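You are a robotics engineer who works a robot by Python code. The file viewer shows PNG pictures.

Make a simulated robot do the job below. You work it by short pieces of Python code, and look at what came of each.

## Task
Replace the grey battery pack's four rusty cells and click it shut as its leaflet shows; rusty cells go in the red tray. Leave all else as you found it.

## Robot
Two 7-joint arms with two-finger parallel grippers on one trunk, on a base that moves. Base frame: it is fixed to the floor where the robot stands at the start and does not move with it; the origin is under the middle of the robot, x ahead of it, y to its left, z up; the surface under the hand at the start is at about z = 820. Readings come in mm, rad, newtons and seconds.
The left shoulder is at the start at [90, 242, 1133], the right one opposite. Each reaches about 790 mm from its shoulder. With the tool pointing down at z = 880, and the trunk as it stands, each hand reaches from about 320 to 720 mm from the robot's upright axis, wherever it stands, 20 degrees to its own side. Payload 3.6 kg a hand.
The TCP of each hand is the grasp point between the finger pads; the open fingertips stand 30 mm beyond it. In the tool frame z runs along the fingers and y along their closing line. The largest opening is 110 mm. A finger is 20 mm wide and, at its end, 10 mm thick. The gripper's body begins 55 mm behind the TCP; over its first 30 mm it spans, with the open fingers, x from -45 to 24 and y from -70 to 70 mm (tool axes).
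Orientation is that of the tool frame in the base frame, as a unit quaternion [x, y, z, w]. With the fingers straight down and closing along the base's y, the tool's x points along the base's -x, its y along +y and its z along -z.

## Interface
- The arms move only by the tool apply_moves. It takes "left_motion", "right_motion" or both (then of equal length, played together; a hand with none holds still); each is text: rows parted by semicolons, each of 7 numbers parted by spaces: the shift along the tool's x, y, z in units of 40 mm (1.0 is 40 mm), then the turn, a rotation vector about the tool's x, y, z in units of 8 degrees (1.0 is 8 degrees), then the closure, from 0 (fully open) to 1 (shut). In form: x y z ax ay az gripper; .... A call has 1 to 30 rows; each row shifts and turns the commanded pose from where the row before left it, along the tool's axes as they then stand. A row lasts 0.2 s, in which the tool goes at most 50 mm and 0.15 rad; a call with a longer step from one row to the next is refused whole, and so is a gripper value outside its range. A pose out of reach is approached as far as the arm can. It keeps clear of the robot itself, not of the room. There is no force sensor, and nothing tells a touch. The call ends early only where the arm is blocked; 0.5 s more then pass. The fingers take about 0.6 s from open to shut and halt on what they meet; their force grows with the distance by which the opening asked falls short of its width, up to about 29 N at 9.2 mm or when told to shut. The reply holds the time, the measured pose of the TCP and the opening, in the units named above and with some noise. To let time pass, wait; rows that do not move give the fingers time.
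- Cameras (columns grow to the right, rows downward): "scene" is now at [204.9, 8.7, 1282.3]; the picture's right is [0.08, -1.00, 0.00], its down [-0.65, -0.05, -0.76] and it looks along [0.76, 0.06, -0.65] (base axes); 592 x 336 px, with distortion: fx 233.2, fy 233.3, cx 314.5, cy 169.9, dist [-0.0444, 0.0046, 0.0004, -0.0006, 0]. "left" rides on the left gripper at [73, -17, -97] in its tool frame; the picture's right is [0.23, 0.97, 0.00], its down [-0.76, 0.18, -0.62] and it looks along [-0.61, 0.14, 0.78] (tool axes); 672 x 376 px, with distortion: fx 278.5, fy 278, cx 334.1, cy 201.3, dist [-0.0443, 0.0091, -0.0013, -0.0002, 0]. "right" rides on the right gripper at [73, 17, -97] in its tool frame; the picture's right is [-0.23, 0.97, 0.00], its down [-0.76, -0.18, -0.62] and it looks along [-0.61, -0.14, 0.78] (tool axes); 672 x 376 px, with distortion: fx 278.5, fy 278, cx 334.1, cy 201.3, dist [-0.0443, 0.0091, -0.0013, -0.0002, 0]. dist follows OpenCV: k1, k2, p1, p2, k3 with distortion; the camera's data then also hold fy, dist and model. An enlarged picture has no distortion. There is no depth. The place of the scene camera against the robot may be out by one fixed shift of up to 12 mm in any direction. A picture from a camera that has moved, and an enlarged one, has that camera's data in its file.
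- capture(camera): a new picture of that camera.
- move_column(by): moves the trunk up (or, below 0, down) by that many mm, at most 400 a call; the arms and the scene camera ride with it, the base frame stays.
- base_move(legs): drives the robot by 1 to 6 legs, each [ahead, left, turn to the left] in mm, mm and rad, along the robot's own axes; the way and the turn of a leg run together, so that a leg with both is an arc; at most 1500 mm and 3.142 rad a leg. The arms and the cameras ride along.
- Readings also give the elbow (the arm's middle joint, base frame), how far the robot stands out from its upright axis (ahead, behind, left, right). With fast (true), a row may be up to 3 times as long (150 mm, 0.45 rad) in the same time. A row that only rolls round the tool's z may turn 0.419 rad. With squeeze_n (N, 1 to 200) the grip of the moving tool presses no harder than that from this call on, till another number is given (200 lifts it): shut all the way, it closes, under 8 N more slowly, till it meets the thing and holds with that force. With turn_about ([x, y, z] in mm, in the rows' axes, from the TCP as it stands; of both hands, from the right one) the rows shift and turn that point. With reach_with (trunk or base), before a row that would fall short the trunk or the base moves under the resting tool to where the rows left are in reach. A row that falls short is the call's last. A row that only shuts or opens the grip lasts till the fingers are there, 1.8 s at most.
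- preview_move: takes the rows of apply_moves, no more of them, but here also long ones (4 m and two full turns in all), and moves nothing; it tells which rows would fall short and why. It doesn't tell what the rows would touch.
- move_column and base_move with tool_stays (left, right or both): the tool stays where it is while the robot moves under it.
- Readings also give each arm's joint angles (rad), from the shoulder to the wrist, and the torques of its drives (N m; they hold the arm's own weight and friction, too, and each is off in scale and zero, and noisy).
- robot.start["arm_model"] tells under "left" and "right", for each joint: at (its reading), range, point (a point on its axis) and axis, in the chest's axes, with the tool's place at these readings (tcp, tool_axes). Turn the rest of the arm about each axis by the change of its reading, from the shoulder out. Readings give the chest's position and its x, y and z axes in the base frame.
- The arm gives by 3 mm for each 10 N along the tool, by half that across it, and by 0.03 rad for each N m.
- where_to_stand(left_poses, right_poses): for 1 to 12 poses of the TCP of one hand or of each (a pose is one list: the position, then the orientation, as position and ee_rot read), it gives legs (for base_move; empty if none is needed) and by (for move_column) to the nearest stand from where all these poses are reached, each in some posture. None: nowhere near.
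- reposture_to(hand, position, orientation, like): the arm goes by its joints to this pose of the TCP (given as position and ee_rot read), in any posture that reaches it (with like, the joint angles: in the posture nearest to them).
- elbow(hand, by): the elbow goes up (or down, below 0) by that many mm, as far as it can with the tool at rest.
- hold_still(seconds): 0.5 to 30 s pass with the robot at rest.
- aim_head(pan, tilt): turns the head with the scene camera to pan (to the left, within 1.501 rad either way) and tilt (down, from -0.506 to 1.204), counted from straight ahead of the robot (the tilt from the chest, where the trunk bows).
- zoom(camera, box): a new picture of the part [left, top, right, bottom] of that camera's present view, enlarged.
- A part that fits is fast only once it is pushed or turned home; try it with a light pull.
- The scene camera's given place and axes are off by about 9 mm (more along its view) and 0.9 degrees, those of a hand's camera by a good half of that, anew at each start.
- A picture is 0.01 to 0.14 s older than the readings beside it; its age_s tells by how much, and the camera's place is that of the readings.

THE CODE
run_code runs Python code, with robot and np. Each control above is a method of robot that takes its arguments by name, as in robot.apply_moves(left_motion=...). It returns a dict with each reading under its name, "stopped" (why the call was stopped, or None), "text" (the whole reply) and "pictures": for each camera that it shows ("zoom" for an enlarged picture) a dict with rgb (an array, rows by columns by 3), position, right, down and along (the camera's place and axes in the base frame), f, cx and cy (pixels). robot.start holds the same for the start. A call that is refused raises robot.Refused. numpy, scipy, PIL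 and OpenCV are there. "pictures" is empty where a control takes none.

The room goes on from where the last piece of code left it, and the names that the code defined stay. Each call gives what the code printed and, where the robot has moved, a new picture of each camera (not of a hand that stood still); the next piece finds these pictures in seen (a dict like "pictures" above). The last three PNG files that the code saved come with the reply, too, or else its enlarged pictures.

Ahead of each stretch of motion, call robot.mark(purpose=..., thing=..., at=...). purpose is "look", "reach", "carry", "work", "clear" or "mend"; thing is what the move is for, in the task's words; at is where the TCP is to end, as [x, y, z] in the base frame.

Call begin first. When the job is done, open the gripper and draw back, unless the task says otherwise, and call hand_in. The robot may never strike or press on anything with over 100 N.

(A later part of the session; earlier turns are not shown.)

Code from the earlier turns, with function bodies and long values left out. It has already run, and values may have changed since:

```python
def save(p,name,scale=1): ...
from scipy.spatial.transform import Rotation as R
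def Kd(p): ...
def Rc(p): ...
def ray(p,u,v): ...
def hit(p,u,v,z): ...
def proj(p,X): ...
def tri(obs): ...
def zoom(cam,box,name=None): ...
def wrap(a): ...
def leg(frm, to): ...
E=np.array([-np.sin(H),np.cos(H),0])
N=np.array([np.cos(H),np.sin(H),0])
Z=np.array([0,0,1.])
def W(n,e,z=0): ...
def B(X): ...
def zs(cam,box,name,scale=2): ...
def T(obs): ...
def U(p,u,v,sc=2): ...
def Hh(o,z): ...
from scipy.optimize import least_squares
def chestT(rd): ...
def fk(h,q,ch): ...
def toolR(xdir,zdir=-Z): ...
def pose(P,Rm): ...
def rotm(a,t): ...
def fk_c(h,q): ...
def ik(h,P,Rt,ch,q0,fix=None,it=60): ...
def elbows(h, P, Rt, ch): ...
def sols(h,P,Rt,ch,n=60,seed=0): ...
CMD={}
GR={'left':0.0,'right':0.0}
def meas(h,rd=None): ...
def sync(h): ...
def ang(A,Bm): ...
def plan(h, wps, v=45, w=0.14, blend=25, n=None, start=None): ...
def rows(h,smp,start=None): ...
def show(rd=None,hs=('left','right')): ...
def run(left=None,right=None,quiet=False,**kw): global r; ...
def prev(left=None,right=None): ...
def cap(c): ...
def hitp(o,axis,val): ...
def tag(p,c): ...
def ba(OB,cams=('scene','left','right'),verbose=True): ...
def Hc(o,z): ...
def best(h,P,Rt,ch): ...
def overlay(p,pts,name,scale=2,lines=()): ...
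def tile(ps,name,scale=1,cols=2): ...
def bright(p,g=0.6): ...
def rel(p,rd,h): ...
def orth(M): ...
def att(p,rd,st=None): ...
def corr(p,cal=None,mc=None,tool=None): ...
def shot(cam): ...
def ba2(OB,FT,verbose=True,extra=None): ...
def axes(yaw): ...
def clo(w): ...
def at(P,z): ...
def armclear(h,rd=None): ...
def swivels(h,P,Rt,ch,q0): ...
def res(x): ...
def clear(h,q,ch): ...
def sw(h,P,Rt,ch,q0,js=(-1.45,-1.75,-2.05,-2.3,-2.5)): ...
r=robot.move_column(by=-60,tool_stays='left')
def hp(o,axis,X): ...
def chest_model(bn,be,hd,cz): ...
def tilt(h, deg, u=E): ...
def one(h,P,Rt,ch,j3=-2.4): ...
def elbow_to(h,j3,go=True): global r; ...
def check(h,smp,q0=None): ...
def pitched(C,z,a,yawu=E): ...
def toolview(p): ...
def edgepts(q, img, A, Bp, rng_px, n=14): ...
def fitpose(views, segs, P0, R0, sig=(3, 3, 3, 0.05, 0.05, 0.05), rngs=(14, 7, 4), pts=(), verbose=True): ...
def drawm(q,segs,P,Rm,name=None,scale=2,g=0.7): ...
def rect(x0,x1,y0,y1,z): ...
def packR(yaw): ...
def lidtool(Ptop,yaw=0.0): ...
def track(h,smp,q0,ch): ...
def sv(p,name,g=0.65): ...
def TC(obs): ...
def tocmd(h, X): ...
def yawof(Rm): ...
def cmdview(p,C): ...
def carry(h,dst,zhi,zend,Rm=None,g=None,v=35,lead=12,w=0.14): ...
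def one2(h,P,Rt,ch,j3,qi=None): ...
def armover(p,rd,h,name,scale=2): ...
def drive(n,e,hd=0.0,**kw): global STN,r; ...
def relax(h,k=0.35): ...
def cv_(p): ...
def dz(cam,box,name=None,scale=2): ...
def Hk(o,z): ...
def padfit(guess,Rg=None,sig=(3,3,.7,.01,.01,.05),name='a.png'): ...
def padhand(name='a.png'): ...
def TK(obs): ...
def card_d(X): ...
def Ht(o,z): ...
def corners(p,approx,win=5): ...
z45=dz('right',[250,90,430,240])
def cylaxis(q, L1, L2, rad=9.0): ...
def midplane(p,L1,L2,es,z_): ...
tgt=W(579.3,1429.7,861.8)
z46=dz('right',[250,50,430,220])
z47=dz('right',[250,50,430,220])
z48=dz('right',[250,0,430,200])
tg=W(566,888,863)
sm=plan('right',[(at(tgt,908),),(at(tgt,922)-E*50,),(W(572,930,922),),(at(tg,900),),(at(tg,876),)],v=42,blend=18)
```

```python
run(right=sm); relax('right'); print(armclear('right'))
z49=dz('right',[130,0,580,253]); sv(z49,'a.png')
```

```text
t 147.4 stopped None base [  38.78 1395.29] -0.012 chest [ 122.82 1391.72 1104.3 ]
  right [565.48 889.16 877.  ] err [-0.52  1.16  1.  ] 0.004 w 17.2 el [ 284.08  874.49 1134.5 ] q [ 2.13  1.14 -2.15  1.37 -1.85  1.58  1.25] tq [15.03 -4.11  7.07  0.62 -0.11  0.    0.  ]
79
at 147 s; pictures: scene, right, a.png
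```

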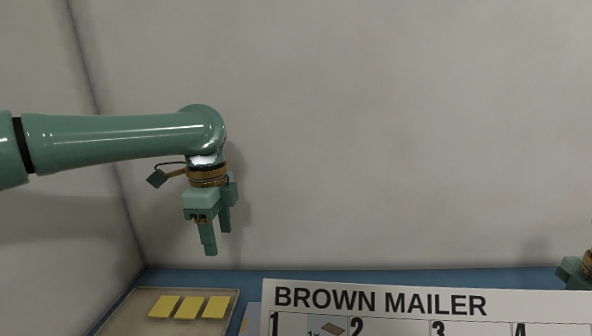

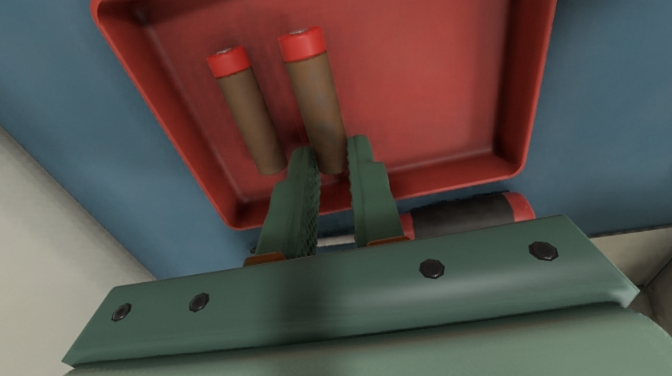

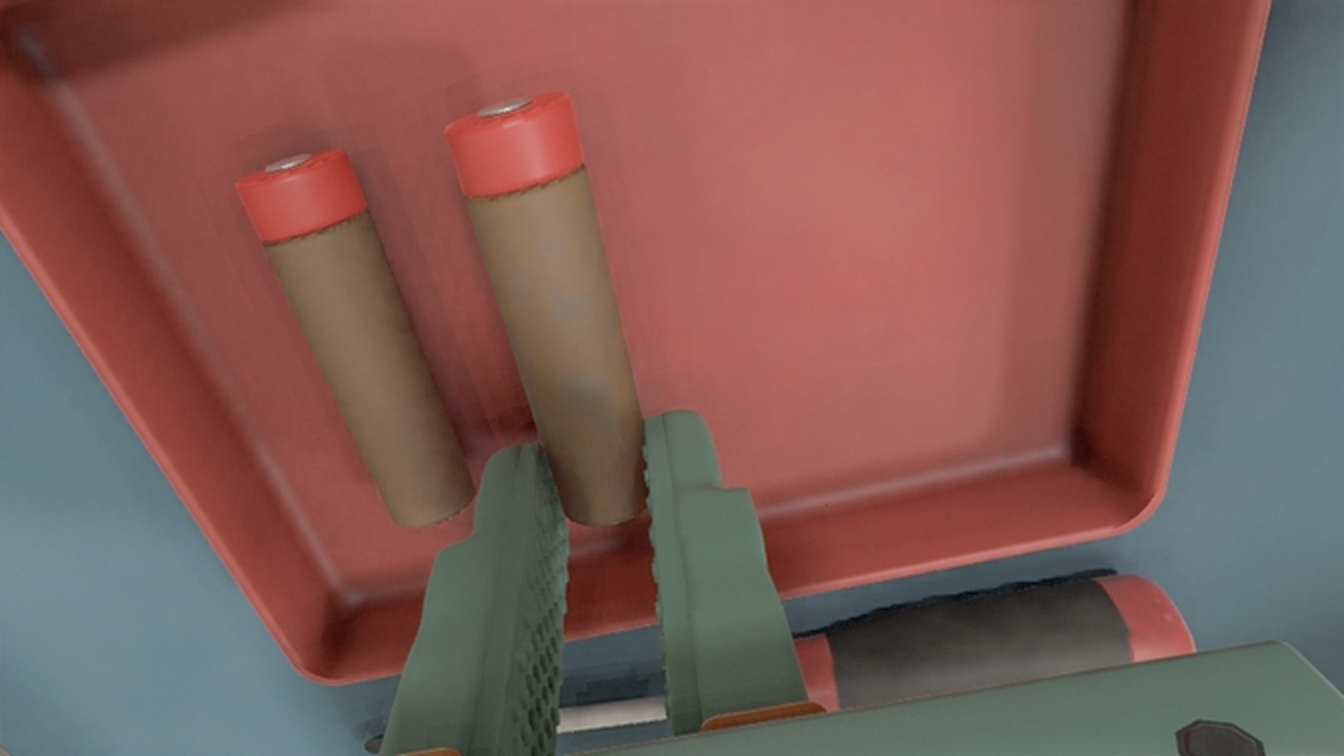

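```python
sm=plan('right',[(tg,)],v=8)
run(right=sm+[(tg,sm[-1][1],clo(23))],quiet=True)
z50=dz('right',[130,0,580,253])
hv=W(613,1429.5,893)
sm=plan('right',[(at(tg,893),),(at(tg,922)+E*40,),(W(608,1390,922),),(hv,)],v=45,blend=20); qe=check('right',sm); prev(right=sm)
q_=qe.copy(); q_[2]=-2.42; q_,ok=ik('right',hv,toolR(-E),chestT(r),q_,fix=2); print(q_,clear('right',q_,chestT(r)))
check('right',plan('right',[(at(hv,862),)],v=12,start=sm[-1][:2])+[(at(hv,862),toolR(-E),1)]*2,q_)
tile([bright(z49),bright(z50)],'a.png')
```

```text
right rows 15 min card gap -6 at row 14 max elbow e 1197 end elbow [ 447.26 1196.86 1126.57] end q [ 1.93 -0.07 -1.86  1.03 -1.81  1.65  2.12] min lim 0.33
every row is in reach
[ 2.2  -0.25 -2.42  1.03 -1.01  1.29  2.06] (np.float64(54.88008637884936), array([ 423.54, 1240.74, 1191.23]))
right rows 6 min card gap 16 at row 5 max elbow e 1235 end elbow [ 440.06 1219.62 1148.02] end q [ 2.03 -0.16 -2.2   1.02 -1.38  1.38  2.15] min lim 0.18
at 148 s; pictures: scene, right, a.png
```

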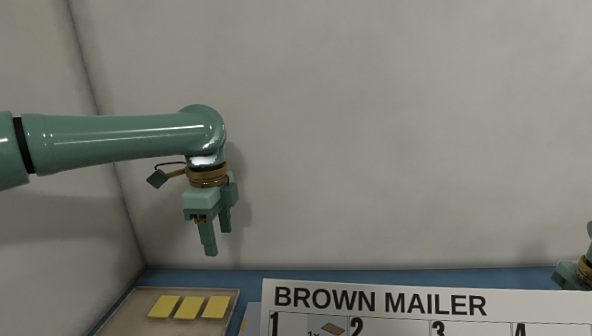

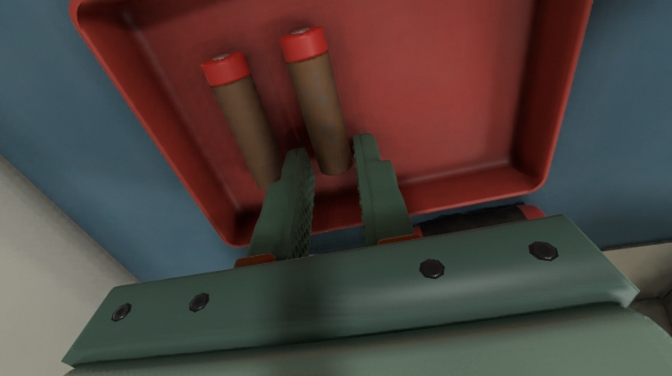

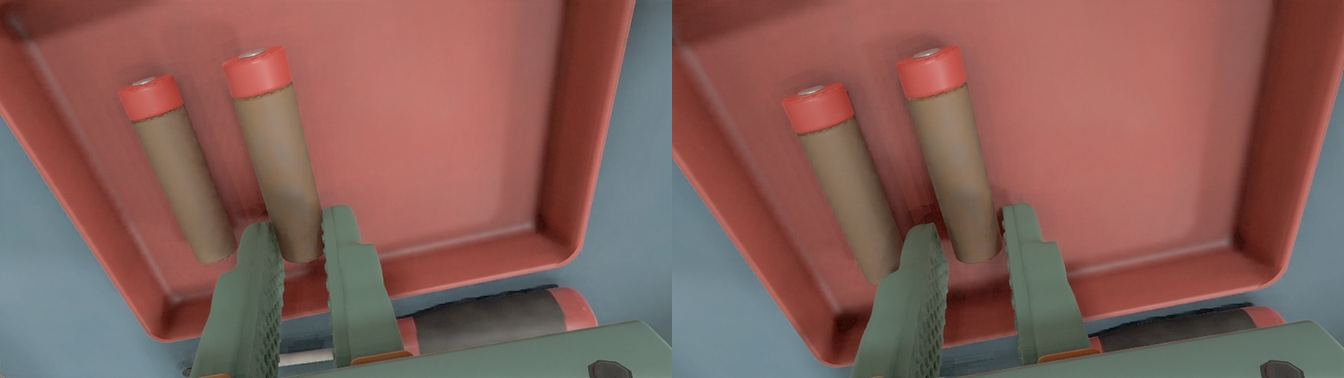

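```python
hv=W(613,1429.5,935)
sm=plan('right',[(at(tg,893),),(at(tg,930)+E*40,),(W(608,1390,945),),(hv,)],v=45,blend=20); qe=check('right',sm)
robot.mark(purpose="reach", thing="rusty cell, left back", at=list(at(hv,862)))
run(right=sm); relax('right'); print(armclear('right'))
elbow_to('right',-2.46)
sm=plan('right',[(at(hv,883),)],v=27,n=2); check('right',sm)
run(right=sm); relax('right'); print(armclear('right'))
z51=dz('right',[250,90,430,240]); sv(z51,'a.png')
```

```text
right rows 15 min card gap 19 at row 14 max elbow e 1196 end elbow [ 443.92 1196.46 1151.42] end q [ 2.01 -0.07 -1.84  1.03 -1.78  1.73  2.08] min lim 0.33
t 151.8 stopped None base [  38.78 1395.29] -0.012 chest [ 120.67 1392.1  1105.5 ]
  right [ 613.55 1429.16  932.8 ] err [ 0.55 -0.34 -2.2 ] 0.004 w 22.7 el [ 442.44 1195.24 1154.7 ] q [ 2.   -0.07 -1.84  1.02 -1.79  1.73  2.07] tq [19.46  0.51  6.26 -0.01 -0.11  0.03  0.01]
17
right elbow by 67 [ 2.29 -0.27 -2.46  1.02 -0.91  1.35  1.98] (np.float64(78.64439770004037), array([ 410.03, 1246.33, 1216.71]))
t 153.2 stopped None base [  38.78 1395.29] -0.012 chest [ 120.35 1392.36 1109.  ]
  right [ 612.7  1429.68  932.2 ] err [-0.5   0.3  -2.03] 0.003 w 22.7 el [ 414.56 1242.29 1219.  ] q [ 2.25 -0.25 -2.42  1.   -0.98  1.37  1.99] tq [19.24  2.66  3.6  -3.17 -0.17  0.16  0.  ]
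clear 77
right rows 2 min card gap 45 at row 1 max elbow e 1236 end elbow [ 429.22 1232.73 1175.78] end q [ 2.11 -0.21 -2.33  1.01 -1.17  1.33  2.09] min lim 0.18
t 154.1 stopped None base [  38.78 1395.29] -0.012 chest [ 121.02 1392.15 1107.7 ]
  right [ 612.95 1430.67  884.2 ] err [-0.05  1.17  1.2 ] 0.003 w 22.7 el [ 430.04 1234.57 1179.2 ] q [ 2.12 -0.21 -2.32  1.01 -1.18  1.34  2.09] tq [19.08  1.01  4.19 -2.89 -0.15 -0.02  0.02]
46
at 154 s; pictures: scene, right, a.png
```

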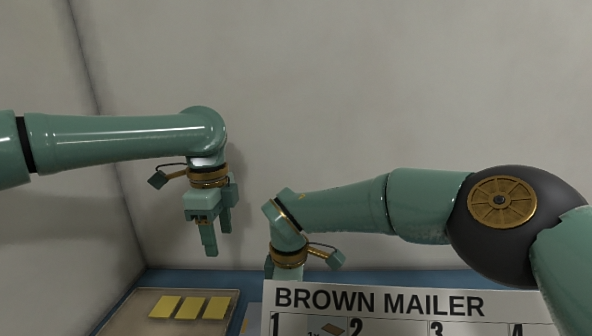

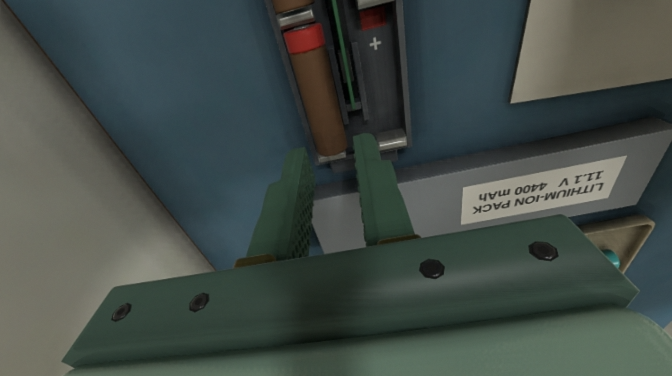

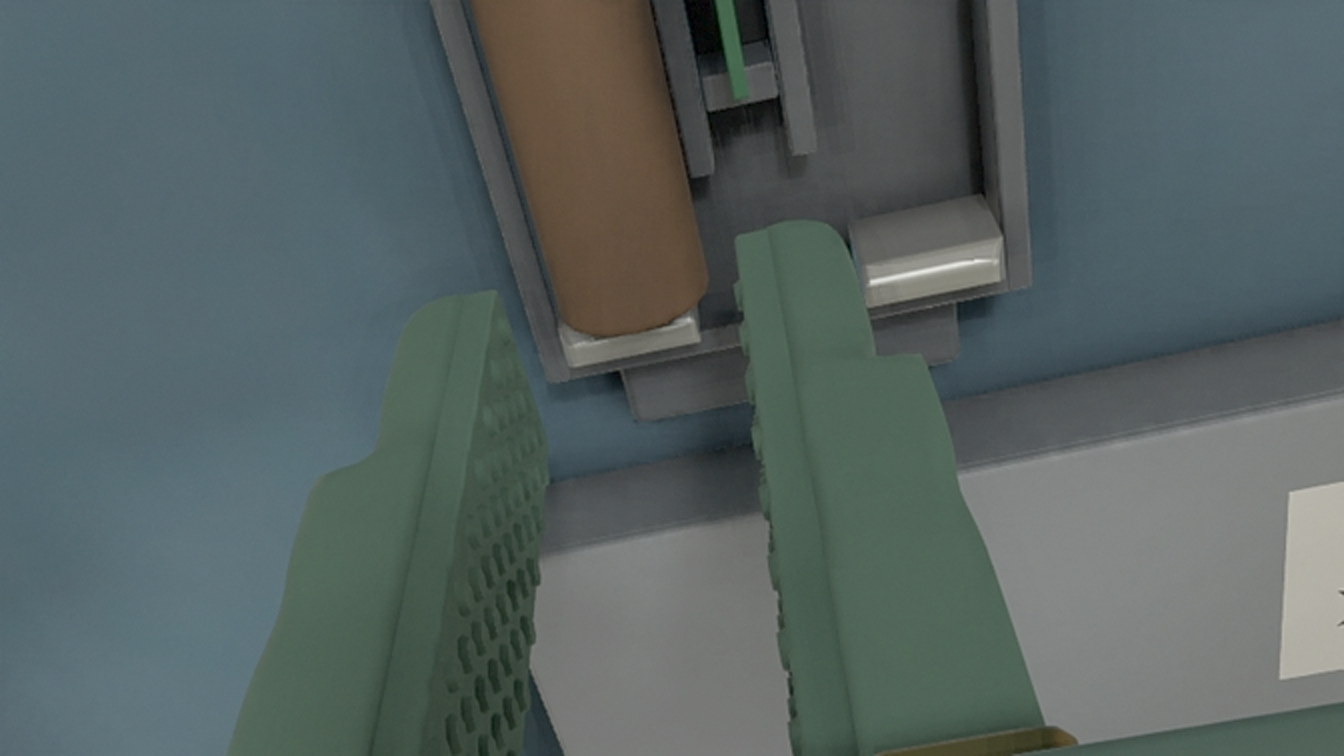

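```python
print('tcp',B(CMD['right'][0]))
for z_ in (830,831.5,833):
    a,b=Hk(U(z51,548,383),z_),Hk(U(z51,1031,287),z_); print(z_,a,b,np.linalg.norm(a-b))
print('stop',Hk(U(z51,742,104),831.5))
m=midplane(z51,[(471,0),(559,312)],[(649,0),(707,277)],(1400,1430),831.5); print(m)
tgt=W(m[1][0],1429.7,862.0)
sm=plan('right',[(tgt,toolR(-E))],v=8,n=3); check('right',sm+[sm[-1]]+plan('right',[(at(tgt,890),)],v=8,n=4,start=sm[-1][:2]))
```

```text
tcp [ 612.98 1429.91  883.42]
830 [ 627.93 1444.92  830.  ] [ 568.21 1445.66  830.  ] 59.7209066168944
831.5 [ 627.62 1444.08  831.5 ] [ 568.5  1444.81  831.5 ] 59.125438703029985
833 [ 627.31 1443.24  833.  ] [ 568.78 1443.96  833.  ] 58.529970789165695
stop [ 597.7  1415.35  831.5 ]
[(np.float64(613.95), 'r', 8.93), (np.float64(614.47), 'r', 8.99)]
right rows 8 min card gap 16 at row 3 max elbow e 1228 end elbow [ 437.85 1215.13 1157.95] end q [ 2.04 -0.14 -2.13  1.01 -1.45  1.46  2.12] min lim 0.21
at 154 s; pictures: none, as the robot has not moved
```

```python
tgt=W(614.6,1429.3,861.2)
sm=plan('right',[(tgt,toolR(-E))],v=8,n=3)
run(right=sm+[(tgt,sm[-1][1],1.0)],squeeze_n=25); print(armclear('right'))
z52=dz('right',[250,0,430,200])
assert 16.3<r['right_gripper_width']<18.5
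robot.mark(purpose="carry", thing="rusty cell, left back", at=list(W(531,888,863)))
run(right=[(at(tgt,z_),toolR(-E),1.0) for z_ in (865,872,883,898)]); print(armclear('right'))
z53=dz('right',[250,0,430,200]); tile([bright(z52),bright(z53)],'a.png')
tg=W(531,888,863)
sm=plan('right',[(at(tgt,922),),(at(tgt,938)-E*50-N*10,),(W(580,1000,930),),(W(545,910,920),),(at(tg,895),),(at(tg,876),)],v=42,blend=18); qe=check('right',sm)
```

```text
t 155.7 stopped None base [  38.78 1395.29] -0.012 chest [ 121.02 1392.37 1107.9 ]
  right [ 614.29 1430.69  863.2 ] err [-0.31  1.39  2.  ] 0.004 w 17.2 el [ 436.8  1227.41 1157.3 ] q [ 2.04 -0.19 -2.25  0.99 -1.3   1.35  2.13] tq [17.67 -0.12  4.07 -1.55  0.16  0.32 -0.09]
24
t 156.9 stopped None base [  38.69 1395.34] -0.012 chest [ 121.83 1391.75 1105.4 ]
  right [ 615.5  1430.44  899.7 ] err [0.9  1.14 1.7 ] 0.004 w 17.2 el [ 434.02 1220.53 1173.5 ] q [ 2.1  -0.16 -2.19  1.01 -1.35  1.45  2.1 ] tq [19.83  0.58  5.37 -2.61  0.01  0.06 -0.05]
39
right rows 16 min card gap 48 at row 0 max elbow e 1215 end elbow [ 251.02  859.6  1130.79] end q [ 2.22  1.25 -2.23  1.53 -1.89  1.57  1.31] min lim 0.25
at 157 s; pictures: scene, right, a.png
```

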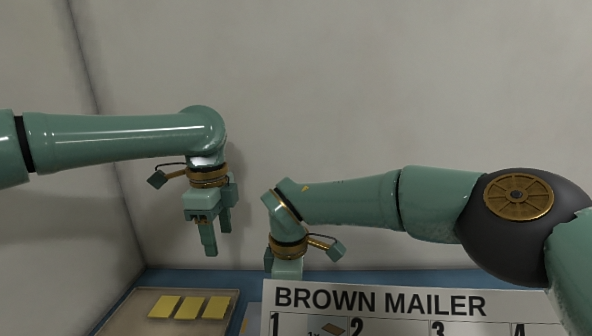

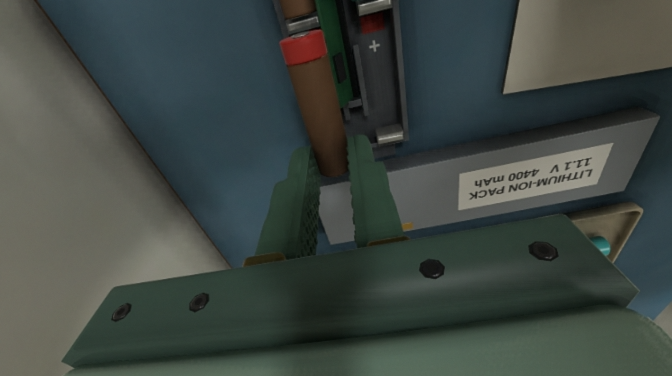

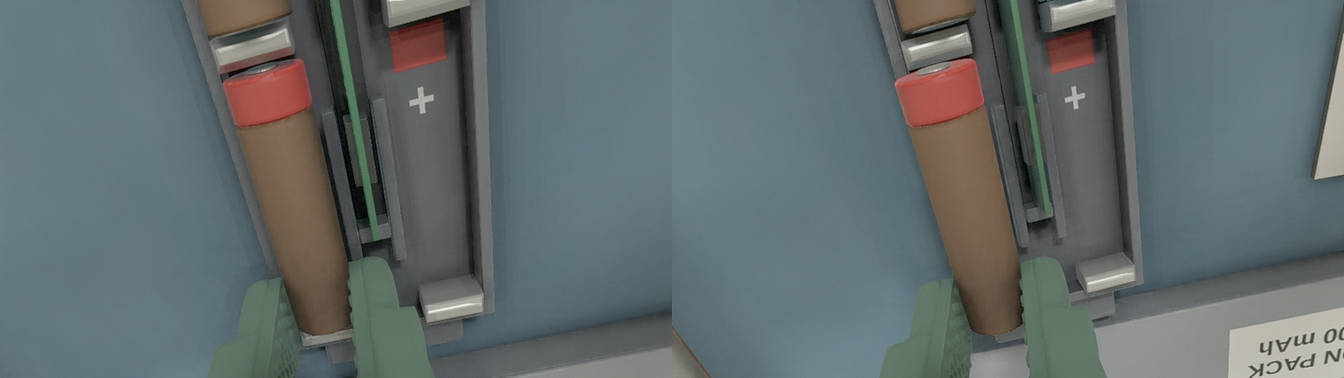

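```python
run(right=sm); relax('right'); print(armclear('right'))
z54=dz('right',[130,0,580,253]); sv(z54,'a.png')
```

```text
t 161.0 stopped None base [  38.78 1395.29] -0.012 chest [ 121.39 1391.53 1105.9 ]
  right [532.   887.92 875.2 ] err [ 1.   -0.08 -0.8 ] 0.005 w 17.2 el [ 250.2   862.12 1129.9 ] q [ 2.18  1.26 -2.17  1.52 -1.92  1.6   1.3 ] tq [13.65 -4.91  7.39  1.05 -0.15  0.15  0.01]
78
at 161 s; pictures: scene, right, a.png
```

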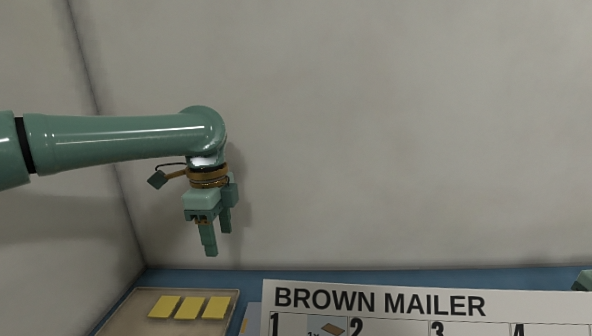

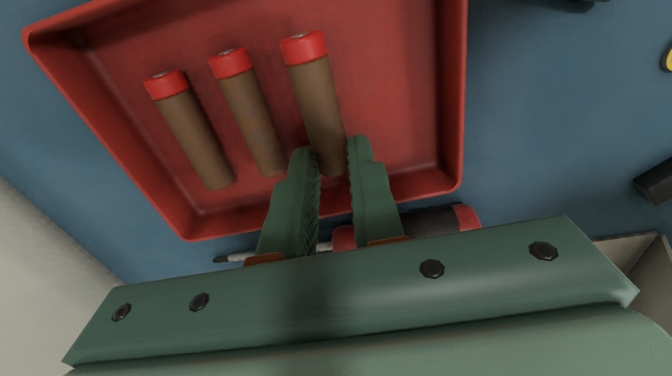

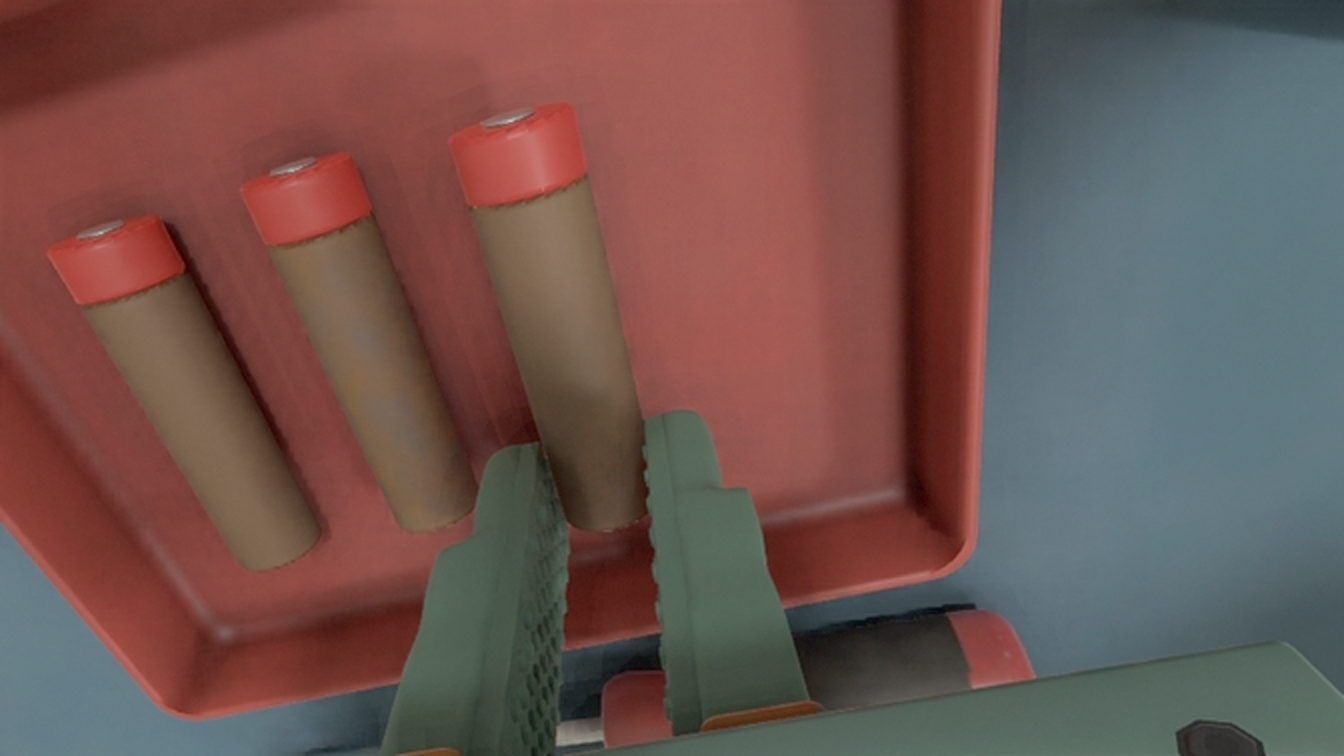

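```python
sm=plan('right',[(tg,)],v=8)
run(right=sm+[(tg,sm[-1][1],clo(23))],quiet=True)
hv=W(614,1330.5,925); RN=toolR(N)
sm=plan('right',[(at(tg,893),),(W(565,930,930),toolR(-np.cos(.25)*E+np.sin(.25)*N)),(W(612,1300,935),RN,clo(78)),(hv,)],v=45,w=0.145,blend=20); qe=check('right',sm); prev(right=sm)
q_=qe.copy(); q_[2]=-2.42; q_,ok=ik('right',hv,RN,chestT(r),q_,fix=2); print(q_,clear('right',q_,chestT(r)))
check('right',plan('right',[(at(hv,866),)],v=12,start=sm[-1][:2])+[(at(hv,866),RN,1)]*2,q_);
```

```text
right rows 14 min card gap 35 at row 13 max elbow e 1106 end elbow [ 439.57 1106.33 1167.57] end q [ 2.06  0.21 -1.94  1.32 -1.72  1.6   0.53] min lim 0.4
every row is in reach
[ 2.33  0.03 -2.42  1.32 -1.08  1.24  0.46] (np.float64(88.85501742461364), array([ 418.6 , 1156.47, 1235.85]))
right rows 8 min card gap 43 at row 7 max elbow e 1151 end elbow [ 440.29 1134.07 1175.76] end q [ 2.11  0.11 -2.24  1.31 -1.4   1.27  0.59] min lim 0.18
at 162 s; pictures: scene, right
```

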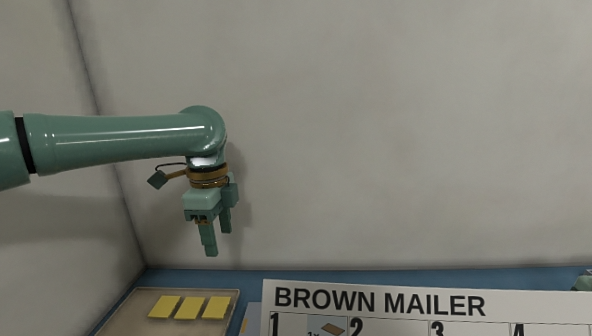

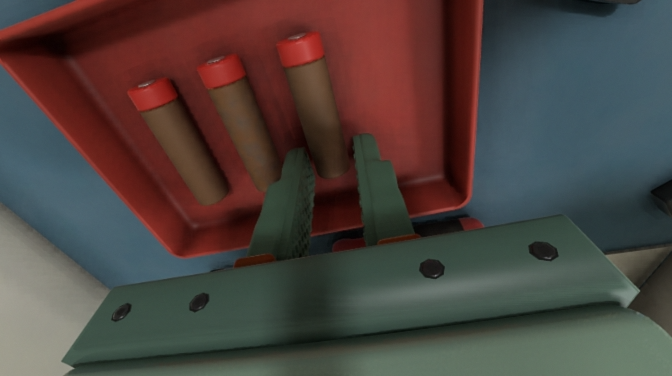

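```python
robot.mark(purpose="reach", thing="rusty cell, middle back", at=list(at(hv,866.5)))
run(right=sm); relax('right'); print(armclear('right'))
z55=dz('right',[130,0,580,253])
elbow_to('right',-2.38)
sm=plan('right',[(at(hv,882),RN)],v=20,n=3); check('right',sm)
run(right=sm); relax('right'); print(armclear('right'))
z56=dz('right',[200,70,480,228]); sv(z55,'a.png'); sv(z56,'b.png')
```

```text
t 165.6 stopped None base [  38.78 1395.29] -0.012 chest [ 121.7  1391.71 1105.4 ]
  right [ 615.47 1335.57  926.8 ] err [1.47 5.07 1.8 ] 0.002 w 77.9 el [ 440.4  1110.46 1170.1 ] q [ 2.06  0.2  -1.94  1.31 -1.72  1.61  0.53] tq [19.57 -0.03  6.95 -0.31 -0.14 -0.02  0.01]
35
right elbow by 63 [ 2.31  0.04 -2.38  1.31 -1.13  1.27  0.47] (np.float64(88.16361313200198), array([ 420.94, 1154.4 , 1231.41]))
t 166.8 stopped None base [  38.78 1395.29] -0.012 chest [ 121.75 1391.57 1105.4 ]
  right [ 616.28 1334.96  926.2 ] err [1.77 2.68 0.57] 0.002 w 77.9 el [ 423.6  1150.81 1229.7 ] q [ 2.29  0.06 -2.34  1.31 -1.18  1.29  0.48] tq [18.53  0.12  5.11 -2.65 -0.17  0.14 -0.04]
clear 87
right rows 3 min card gap 59 at row 2 max elbow e 1144 end elbow [ 435.84 1138.81 1193.04] end q [ 2.17  0.09 -2.29  1.32 -1.32  1.26  0.57] min lim 0.24
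t 167.9 stopped None base [  38.69 1395.34] -0.012 chest [ 120.67 1392.1  1108.1 ]
  right [ 614.92 1329.62  882.4 ] err [ 0.92 -0.88  0.4 ] 0.002 w 77.9 el [ 437.77 1131.18 1188.6 ] q [ 2.13  0.12 -2.23  1.31 -1.41  1.31  0.57] tq [19.77  0.34  5.43 -1.33 -0.12  0.    0.01]
51
at 168 s; pictures: scene, right, a.png, b.png
```

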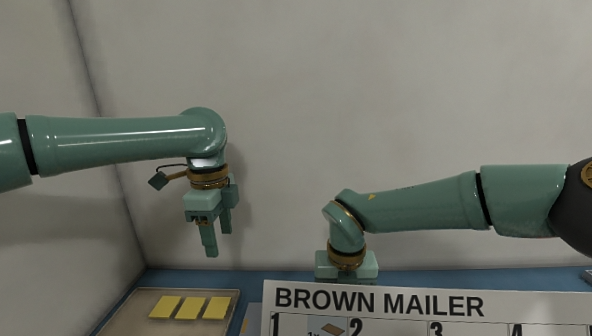

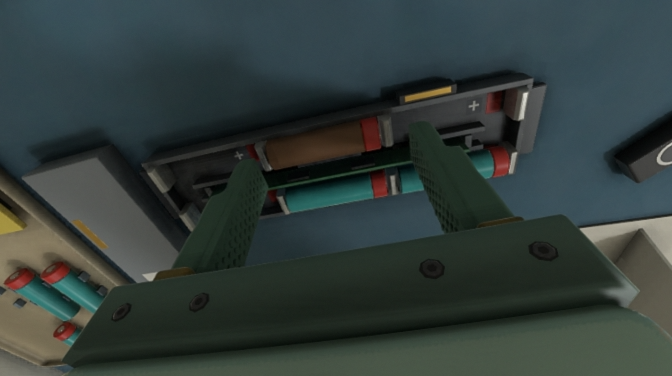

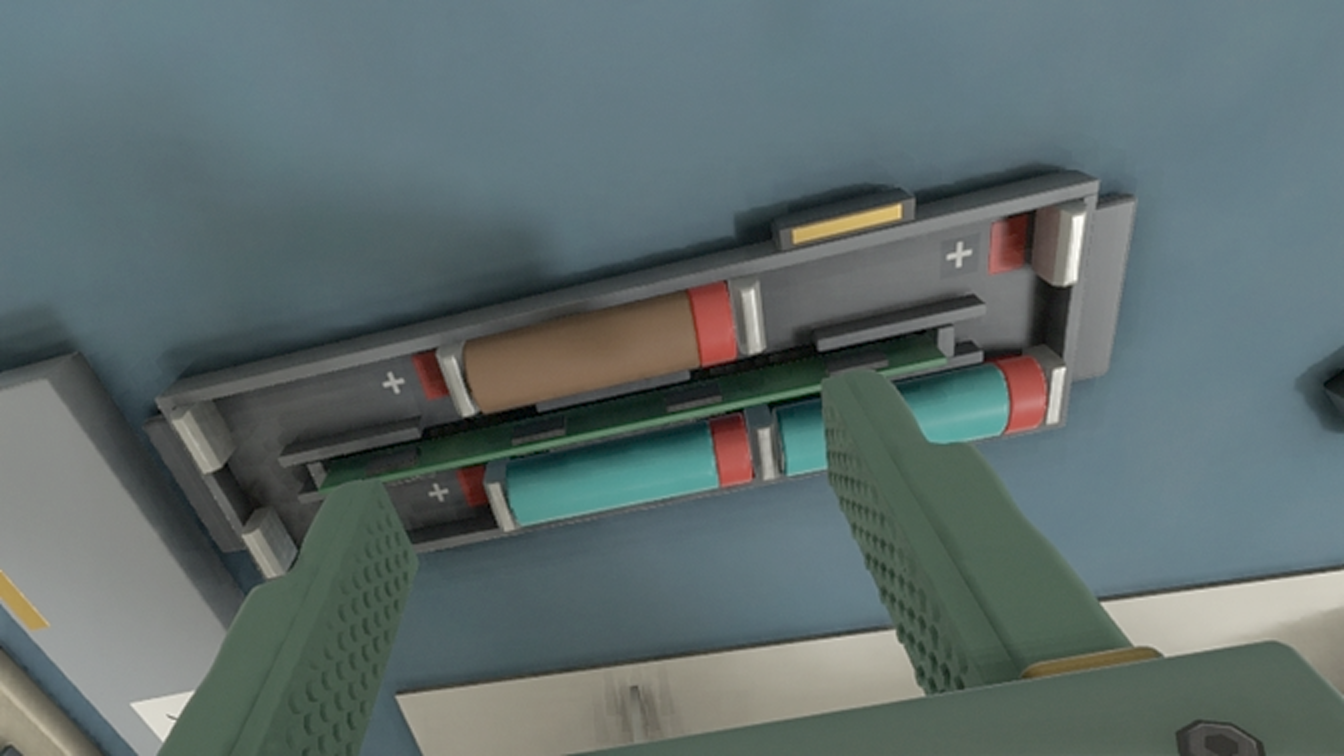

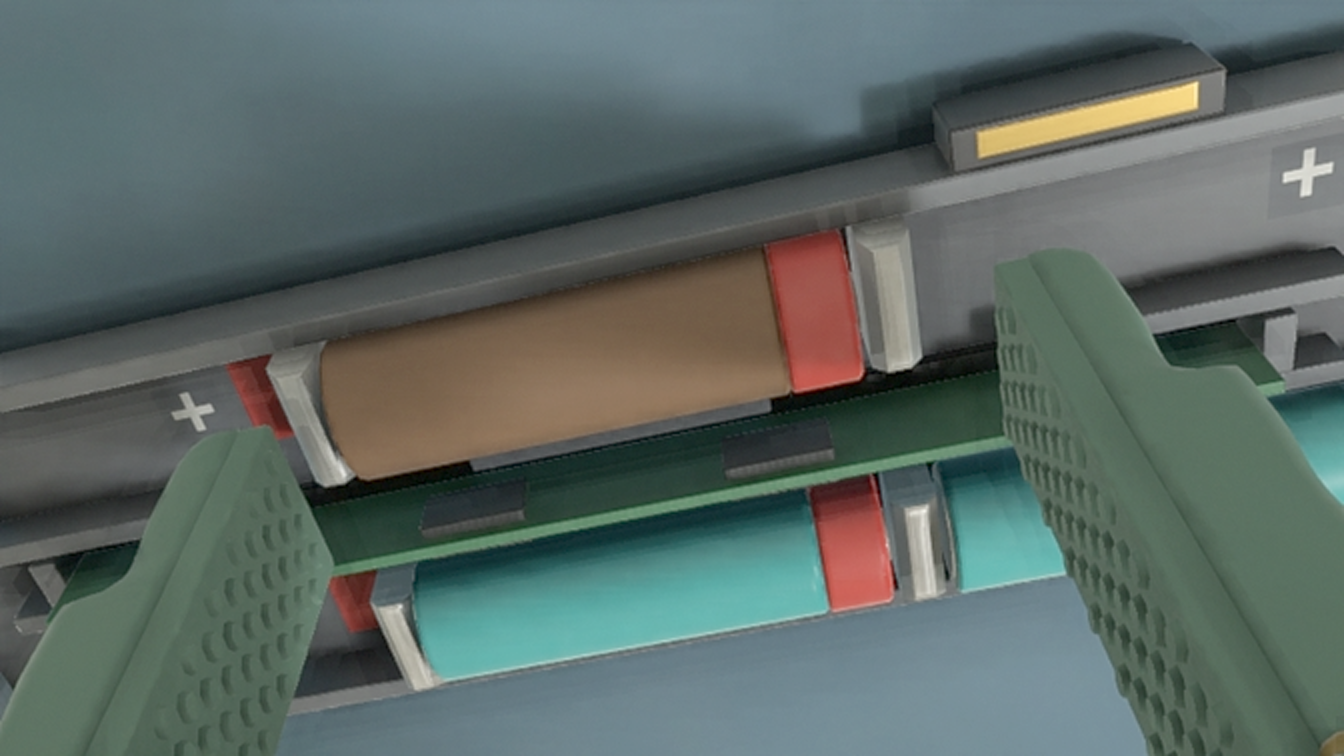

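```python
def pnp(obs,P0,R0,sig=(4,4,4,.004,.004,.03)):
    sig=np.array(sig)
    def res(y):
        x=y*sig; P=P0+R0@x[:3]; Rm=R0@R.from_rotvec(x[3:]).as_matrix()
        return np.r_[y,np.concatenate([(proj(q,P+Rm@np.array(X,float))-[u,v])/0.7 for q,X,u,v in obs])]
    s=least_squares(res,np.zeros(6),loss='soft_l1'); x=s.x*sig
    P,Rm=P0+R0@x[:3],R0@R.from_rotvec(x[3:]).as_matrix()
    print('pnp',B(P),'yaw',round(np.degrees(yawof(Rm)),2),'tilt',np.degrees(x[3:5]),'res',np.round(s.fun[6:]*.7,1)); return P,Rm
def ob(p,X,u,v): return (cv_(p),X,*U(p,u,v)[1:])
# pack frame: x left, y toward the robot, z up from the rim
P55,R55=pnp([ob(z55,(-113.9,-29.7,0),1098,179),ob(z55,(113.9,-29.7,0),157,401),ob(z55,(-113.9,29.7,0),1064,424)],W(597,1331,831),packR(0))
def loc(p,P,Rm,u,v,axis,val):
    o,w_=ray(cv_(p),*U(p,u,v)[1:]); o=Rm.T@(o-P); w_=Rm.T@w_; return o+w_*(val-o[axis])/w_[axis]
for nm,uv in [('plus RB',(959,254)),('plus LB',(393,382)),('plus LF',(438,492))]: print(nm,loc(z55,P55,R55,*uv,2,-9))
print('pcb top end',loc(z55,P55,R55,948,357,1,0),loc(z55,P55,R55,700,415,1,0))
for nm,uv in [('con R back',(1079,213)),('con R back in',(1070,282)),('con MR back',(750,290)),('con MR in',(756,350)),('con ML back',(448,355)),('con ML in',(467,413)),('con L back',(180,418)),('con L in',(208,470)),('con MR front',(765,430)),('con MR front out',(769,477))]: print(nm,loc(z55,P55,R55,*uv,2,4.8))
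print('gold',loc(z55,P55,R55,792,233,2,0),loc(z55,P55,R55,902,219,2,0))
```

```text
pnp [ 596.81 1333.21  829.83] yaw 0.47 tilt [-0.03 -0.03] res [-0.1 -0.1  0.  -0.   0.2  0.2]
plus RB [-88.25 -17.3   -9.  ]
plus LB [ 56.47 -17.76  -9.  ]
plus LF [56.59 16.43 -9.  ]
pcb top end [-80.44   0.     8.56] [-20.71  -0.    11.39]
con R back [-108.48  -24.97    4.8 ]
con R back in [-108.41  -10.1     4.8 ]
con MR back [-36.78 -24.78   4.8 ]
con MR in [-36.57 -10.42   4.8 ]
con ML back [ 35.97 -25.91   4.8 ]
con ML in [ 36.44 -10.65   4.8 ]
con L back [107.59 -25.72   4.8 ]
con L in [108.46 -10.72   4.8 ]
con MR front [-36.5   11.04   4.8 ]
con MR front out [-36.12  24.97   4.8 ]
gold [-48.   -33.56   0.  ] [-72.27 -30.98   0.  ]
at 168 s; pictures: none, as the robot has not moved
```

```python
P56,R56=pnp([ob(z56,(-88.2,-17.1,-9),1307,171),ob(z56,(56.5,-17.1,-9),192,412),ob(z56,(-36.2,-10.3,4.8),896,371),ob(z56,(36.2,-10.3,4.8),333,486),ob(z56,(-36.2,10.3,4.8),917,507),ob(z56,(-36.2,25.2,4.8),925,598),ob(z56,(36.2,25.2,4.8),421,688),ob(z56,(36.2,10.3,4.8),389,606)],P55,R55)
print('tcp',B(CMD['right'][0]))
for nm,uv in [('red end',(862,345)),('cap edge',(786,352)),('neg end',(336,448))]:
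    print(nm,loc(z56,P56,R56,*uv,2,9.0))
print('cell silhouette',loc(z56,P56,R56,600,428,1,-17-7.9),loc(z56,P56,R56,600,428,1,-17+7.9))
print('front cells',loc(z56,P56,R56,893,580,2,9),loc(z56,P56,R56,958,550,2,9),loc(z56,P56,R56,425,650,2,9))
print('pcb top',loc(z56,P56,R56,700,493,1,0),loc(z56,P56,R56,400,555,1,0))
```

```text
pnp [ 596.15 1336.17  831.03] yaw 0.34 tilt [-0.04  0.2 ] res [-0.   1.9 -0.1  2.2  1.  -2.1 -0.3 -1.4 -1.   0.1  0.4 -0.7  1.  -0.2 -0.7  0.9]
tcp [ 614.32 1330.19  882.14]
red end [-32.04 -16.3    9.  ]
cap edge [-23.33 -17.42   9.  ]
neg end [ 32.21 -17.21   9.  ]
cell silhouette [ -3.51 -24.9   31.69] [ 1.2  -9.1   2.55]
front cells [-31.84  18.16   9.  ] [-40.56  15.26   9.  ] [31.99 15.47  9.  ]
pcb top [-9.66  0.    7.72] [30.19  0.    8.44]
at 168 s; pictures: none, as the robot has not moved
```

```python
tgt=P56+R56@[0,-17,0]; tgt[2]=P56[2]+4.8+0.7+30; Rt=toolR(-R56[:,1]*[1,1,0])
sm=plan('right',[(at(tgt,875),Rt),(tgt,None,clo(72))],v=7,blend=3); check('right',sm)
run(right=sm); print(armclear('right'))
z57=dz('right',[200,70,480,228]); sv(z57,'a.png')
```

```text
right rows 4 min card gap 38 at row 3 max elbow e 1135 end elbow [ 441.51 1134.44 1170.4 ] end q [ 2.08  0.11 -2.2   1.29 -1.46  1.3   0.6 ] min lim 0.35
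t 169.3 stopped None base [  38.69 1395.34] -0.012 chest [ 120.53 1392.05 1108.1 ]
  right [ 611.5  1334.94  868.7 ] err [-1.65 -1.13  2.17] 0.002 w 72.0 el [ 439.3  1136.88 1178.9 ] q [ 2.1   0.11 -2.23  1.31 -1.42  1.28  0.61] tq [17.79 -0.52  4.84 -1.09 -0.06  0.03 -0.07]
44
at 169 s; pictures: scene, right, a.png
```

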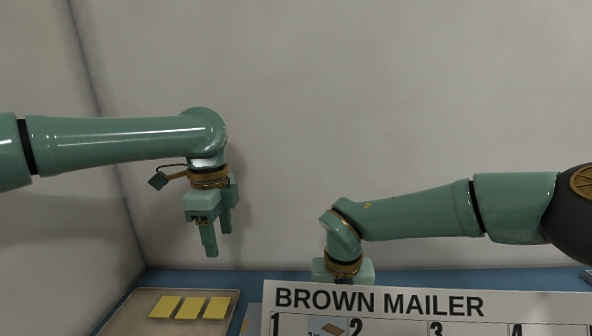

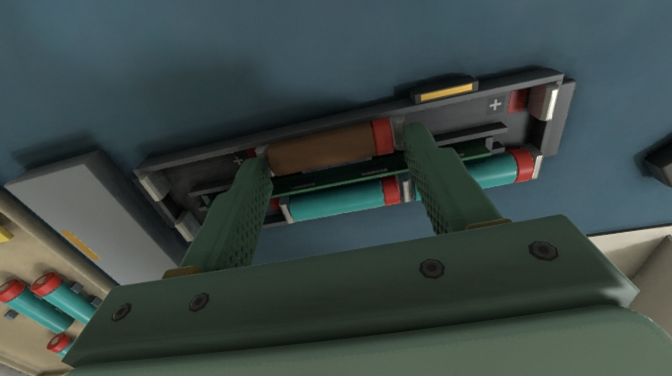

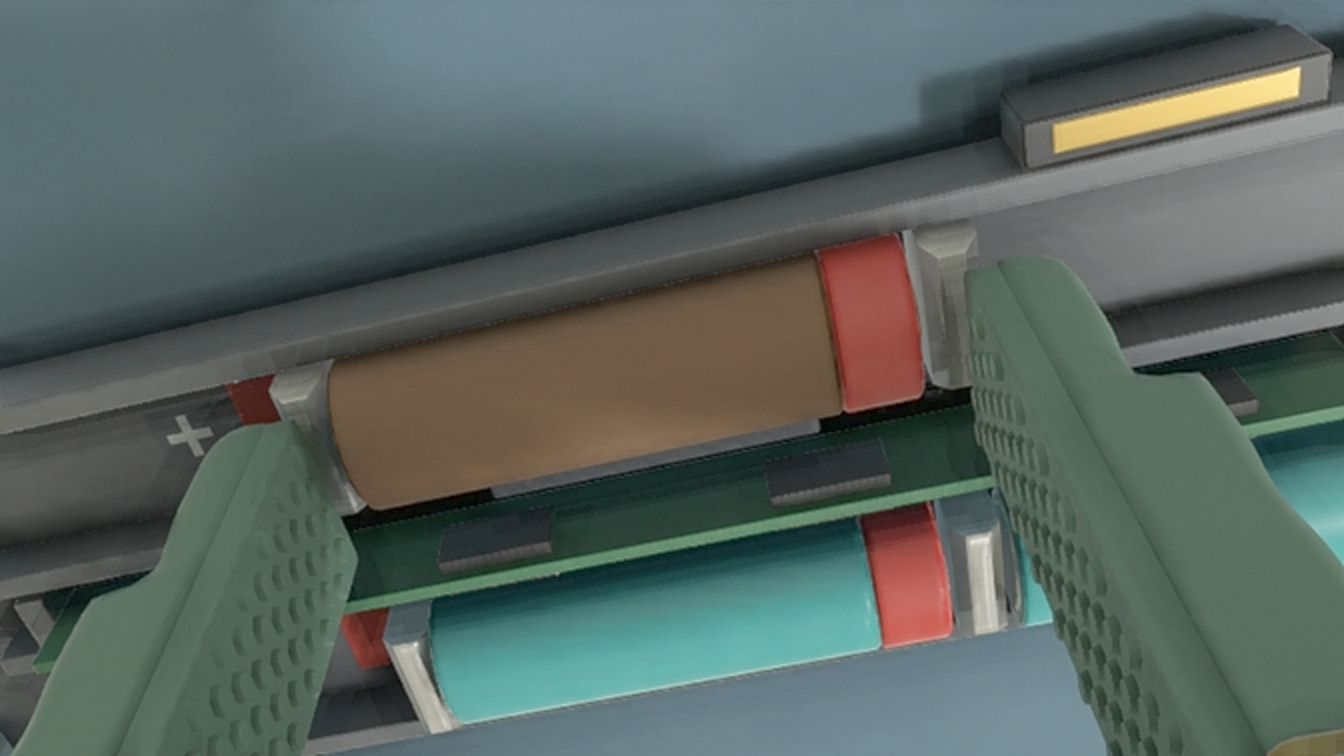

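```python
z57a=dz('right',[500,55,600,195]); z57b=dz('right',[115,140,215,260]); sv(z57a,'a.png'); sv(z57b,'b.png')
```

```text
at 169 s; pictures: a.png, b.png
```

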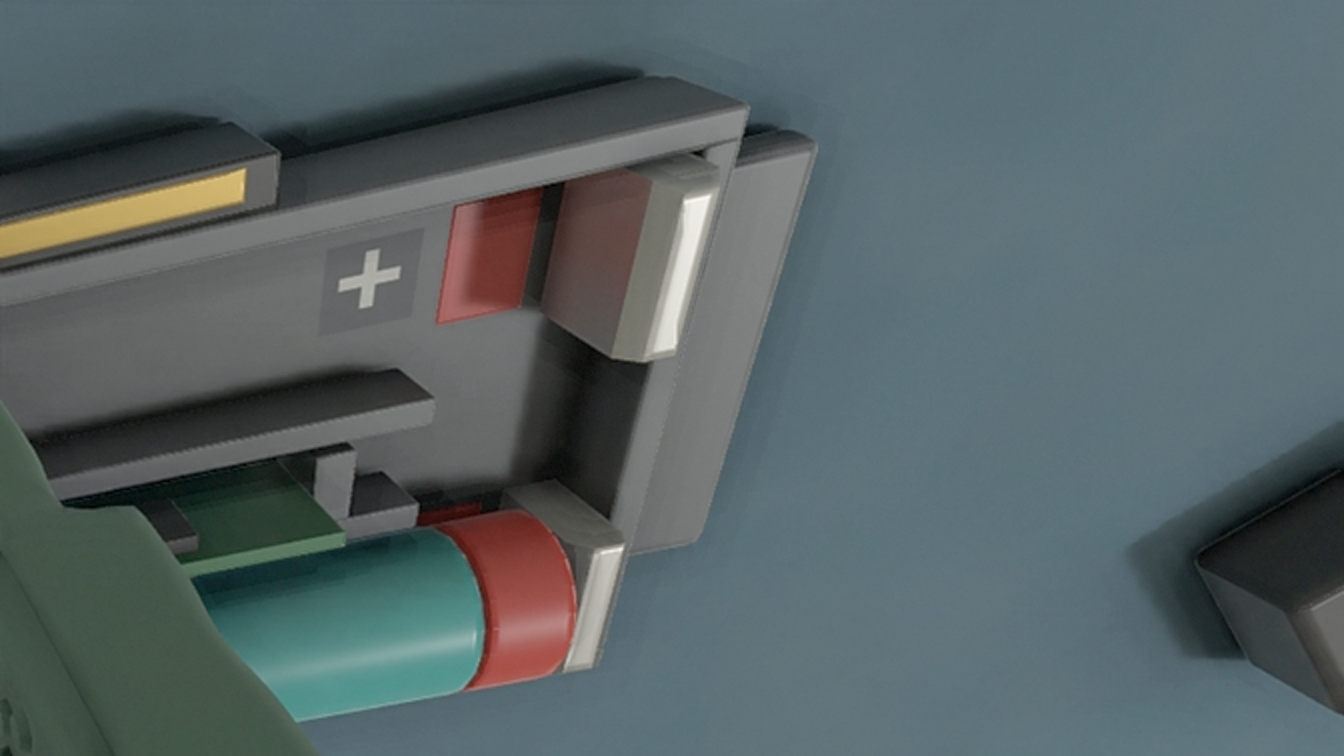

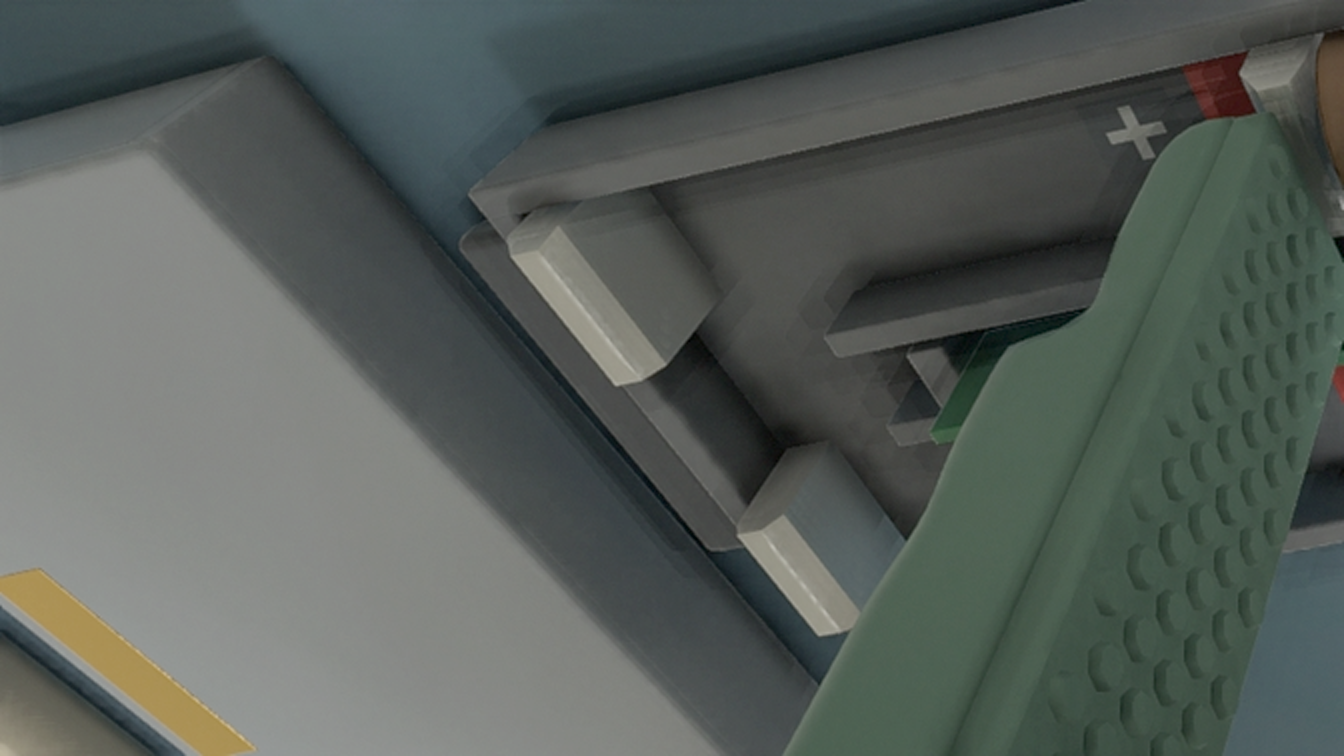

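```python
P57,R57=pnp([ob(z57a,(-113.9,-29.7,0),750,105),ob(z57b,(113.9,-29.7,0),468,194),ob(z57a,(-88.2,-17.1,-9),369,279),ob(z57b,(56.5,-17.1,-9),1136,132),ob(z57a,(-108.4,25.2,4.8),583,669),ob(z57b,(108.4,25.2,4.8),833,633)],P56,R56,sig=(4,4,4,.008,.008,.03))
print('tcp in base',R57.T@(CMD['right'][0]-P57))
for nm,p,uv in [('conRB top in',z57a,(665,352)),('conLB top in',z57b,(628,383))]: print(nm,loc(p,P57,R57,*uv,0,-108.4 if p is z57a else 108.4))
print('pcb',loc(z57a,P57,R57,345,540,1,0),loc(z57b,P57,R57,933,437,1,0),'stop',loc(z57a,P57,R57,355,449,1,-3.8),'rib',loc(z57a,P57,R57,433,400,1,-7.2))
print('MR contact top',loc(z57,P57,R57,952,258,1,-25.0),loc(z57,P57,R57,975,545,1,10.3))
```

```text
pnp [ 598.91 1336.52  829.62] yaw 0.41 tilt [ 0.46 -0.1 ] res [ 0.2 -0.3  0.6  0.   0.8  1.  -0.1  1.9 -0.7 -1.1 -2.7 -0.6]
tcp in base [ -0.39 -14.    37.01]
conRB top in [-108.4   -10.46    5.17]
conLB top in [108.4   -9.84   4.94]
pcb [-79.45   0.     9.86] [79.91  0.    9.45] stop [-84.36  -3.8   -0.23] rib [-91.47  -7.2   -0.69]
MR contact top [-36.   -25.     5.36] [-35.32  10.3    6.77]
at 169 s; pictures: none, as the robot has not moved
```

```python
tgt=CMD['right'][0]+W(2.0,0.3,-2.2); Rt=CMD['right'][1]
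run(right=[(tgt,Rt,GR['right']),(tgt,Rt,1.0)],squeeze_n=25); print(armclear('right'))
z58=dz('right',[200,70,480,228])
assert 62<r['right_gripper_width']<68
robot.mark(purpose="carry", thing="rusty cell, middle back", at=list(W(496,862,872)))
run(right=[(tgt+Z*z_,Rt,1.0) for z_ in (2,5,9)])
z59=dz('right',[200,70,480,228]); tile([bright(z58),bright(z59)],'a.png')
```

```text
t 170.1 stopped None base [  38.69 1395.34] -0.012 chest [ 119.46 1392.13 1109.5 ]
  right [ 611.99 1334.81  868.6 ] err [-3.16 -1.56  4.27] 0.003 w 64.4 el [ 440.75 1135.51 1180.2 ] q [ 2.1   0.1  -2.23  1.3  -1.41  1.28  0.6 ] tq [15.78 -0.62  3.97 -2.06 -0.55 -0.66 -0.03]
45
t 171.2 stopped None base [  38.82 1395.38] -0.012 chest [ 120.45 1391.87 1108.1 ]
  right [ 614.45 1334.84  872.9 ] err [-0.7  -1.52 -0.43] 0.003 w 64.3 el [ 439.54 1135.99 1180.9 ] q [ 2.11  0.1  -2.23  1.3  -1.41  1.29  0.59] tq [20.27  0.28  5.76 -1.24 -0.07  0.08  0.03]
at 171 s; pictures: scene, right, a.png
```

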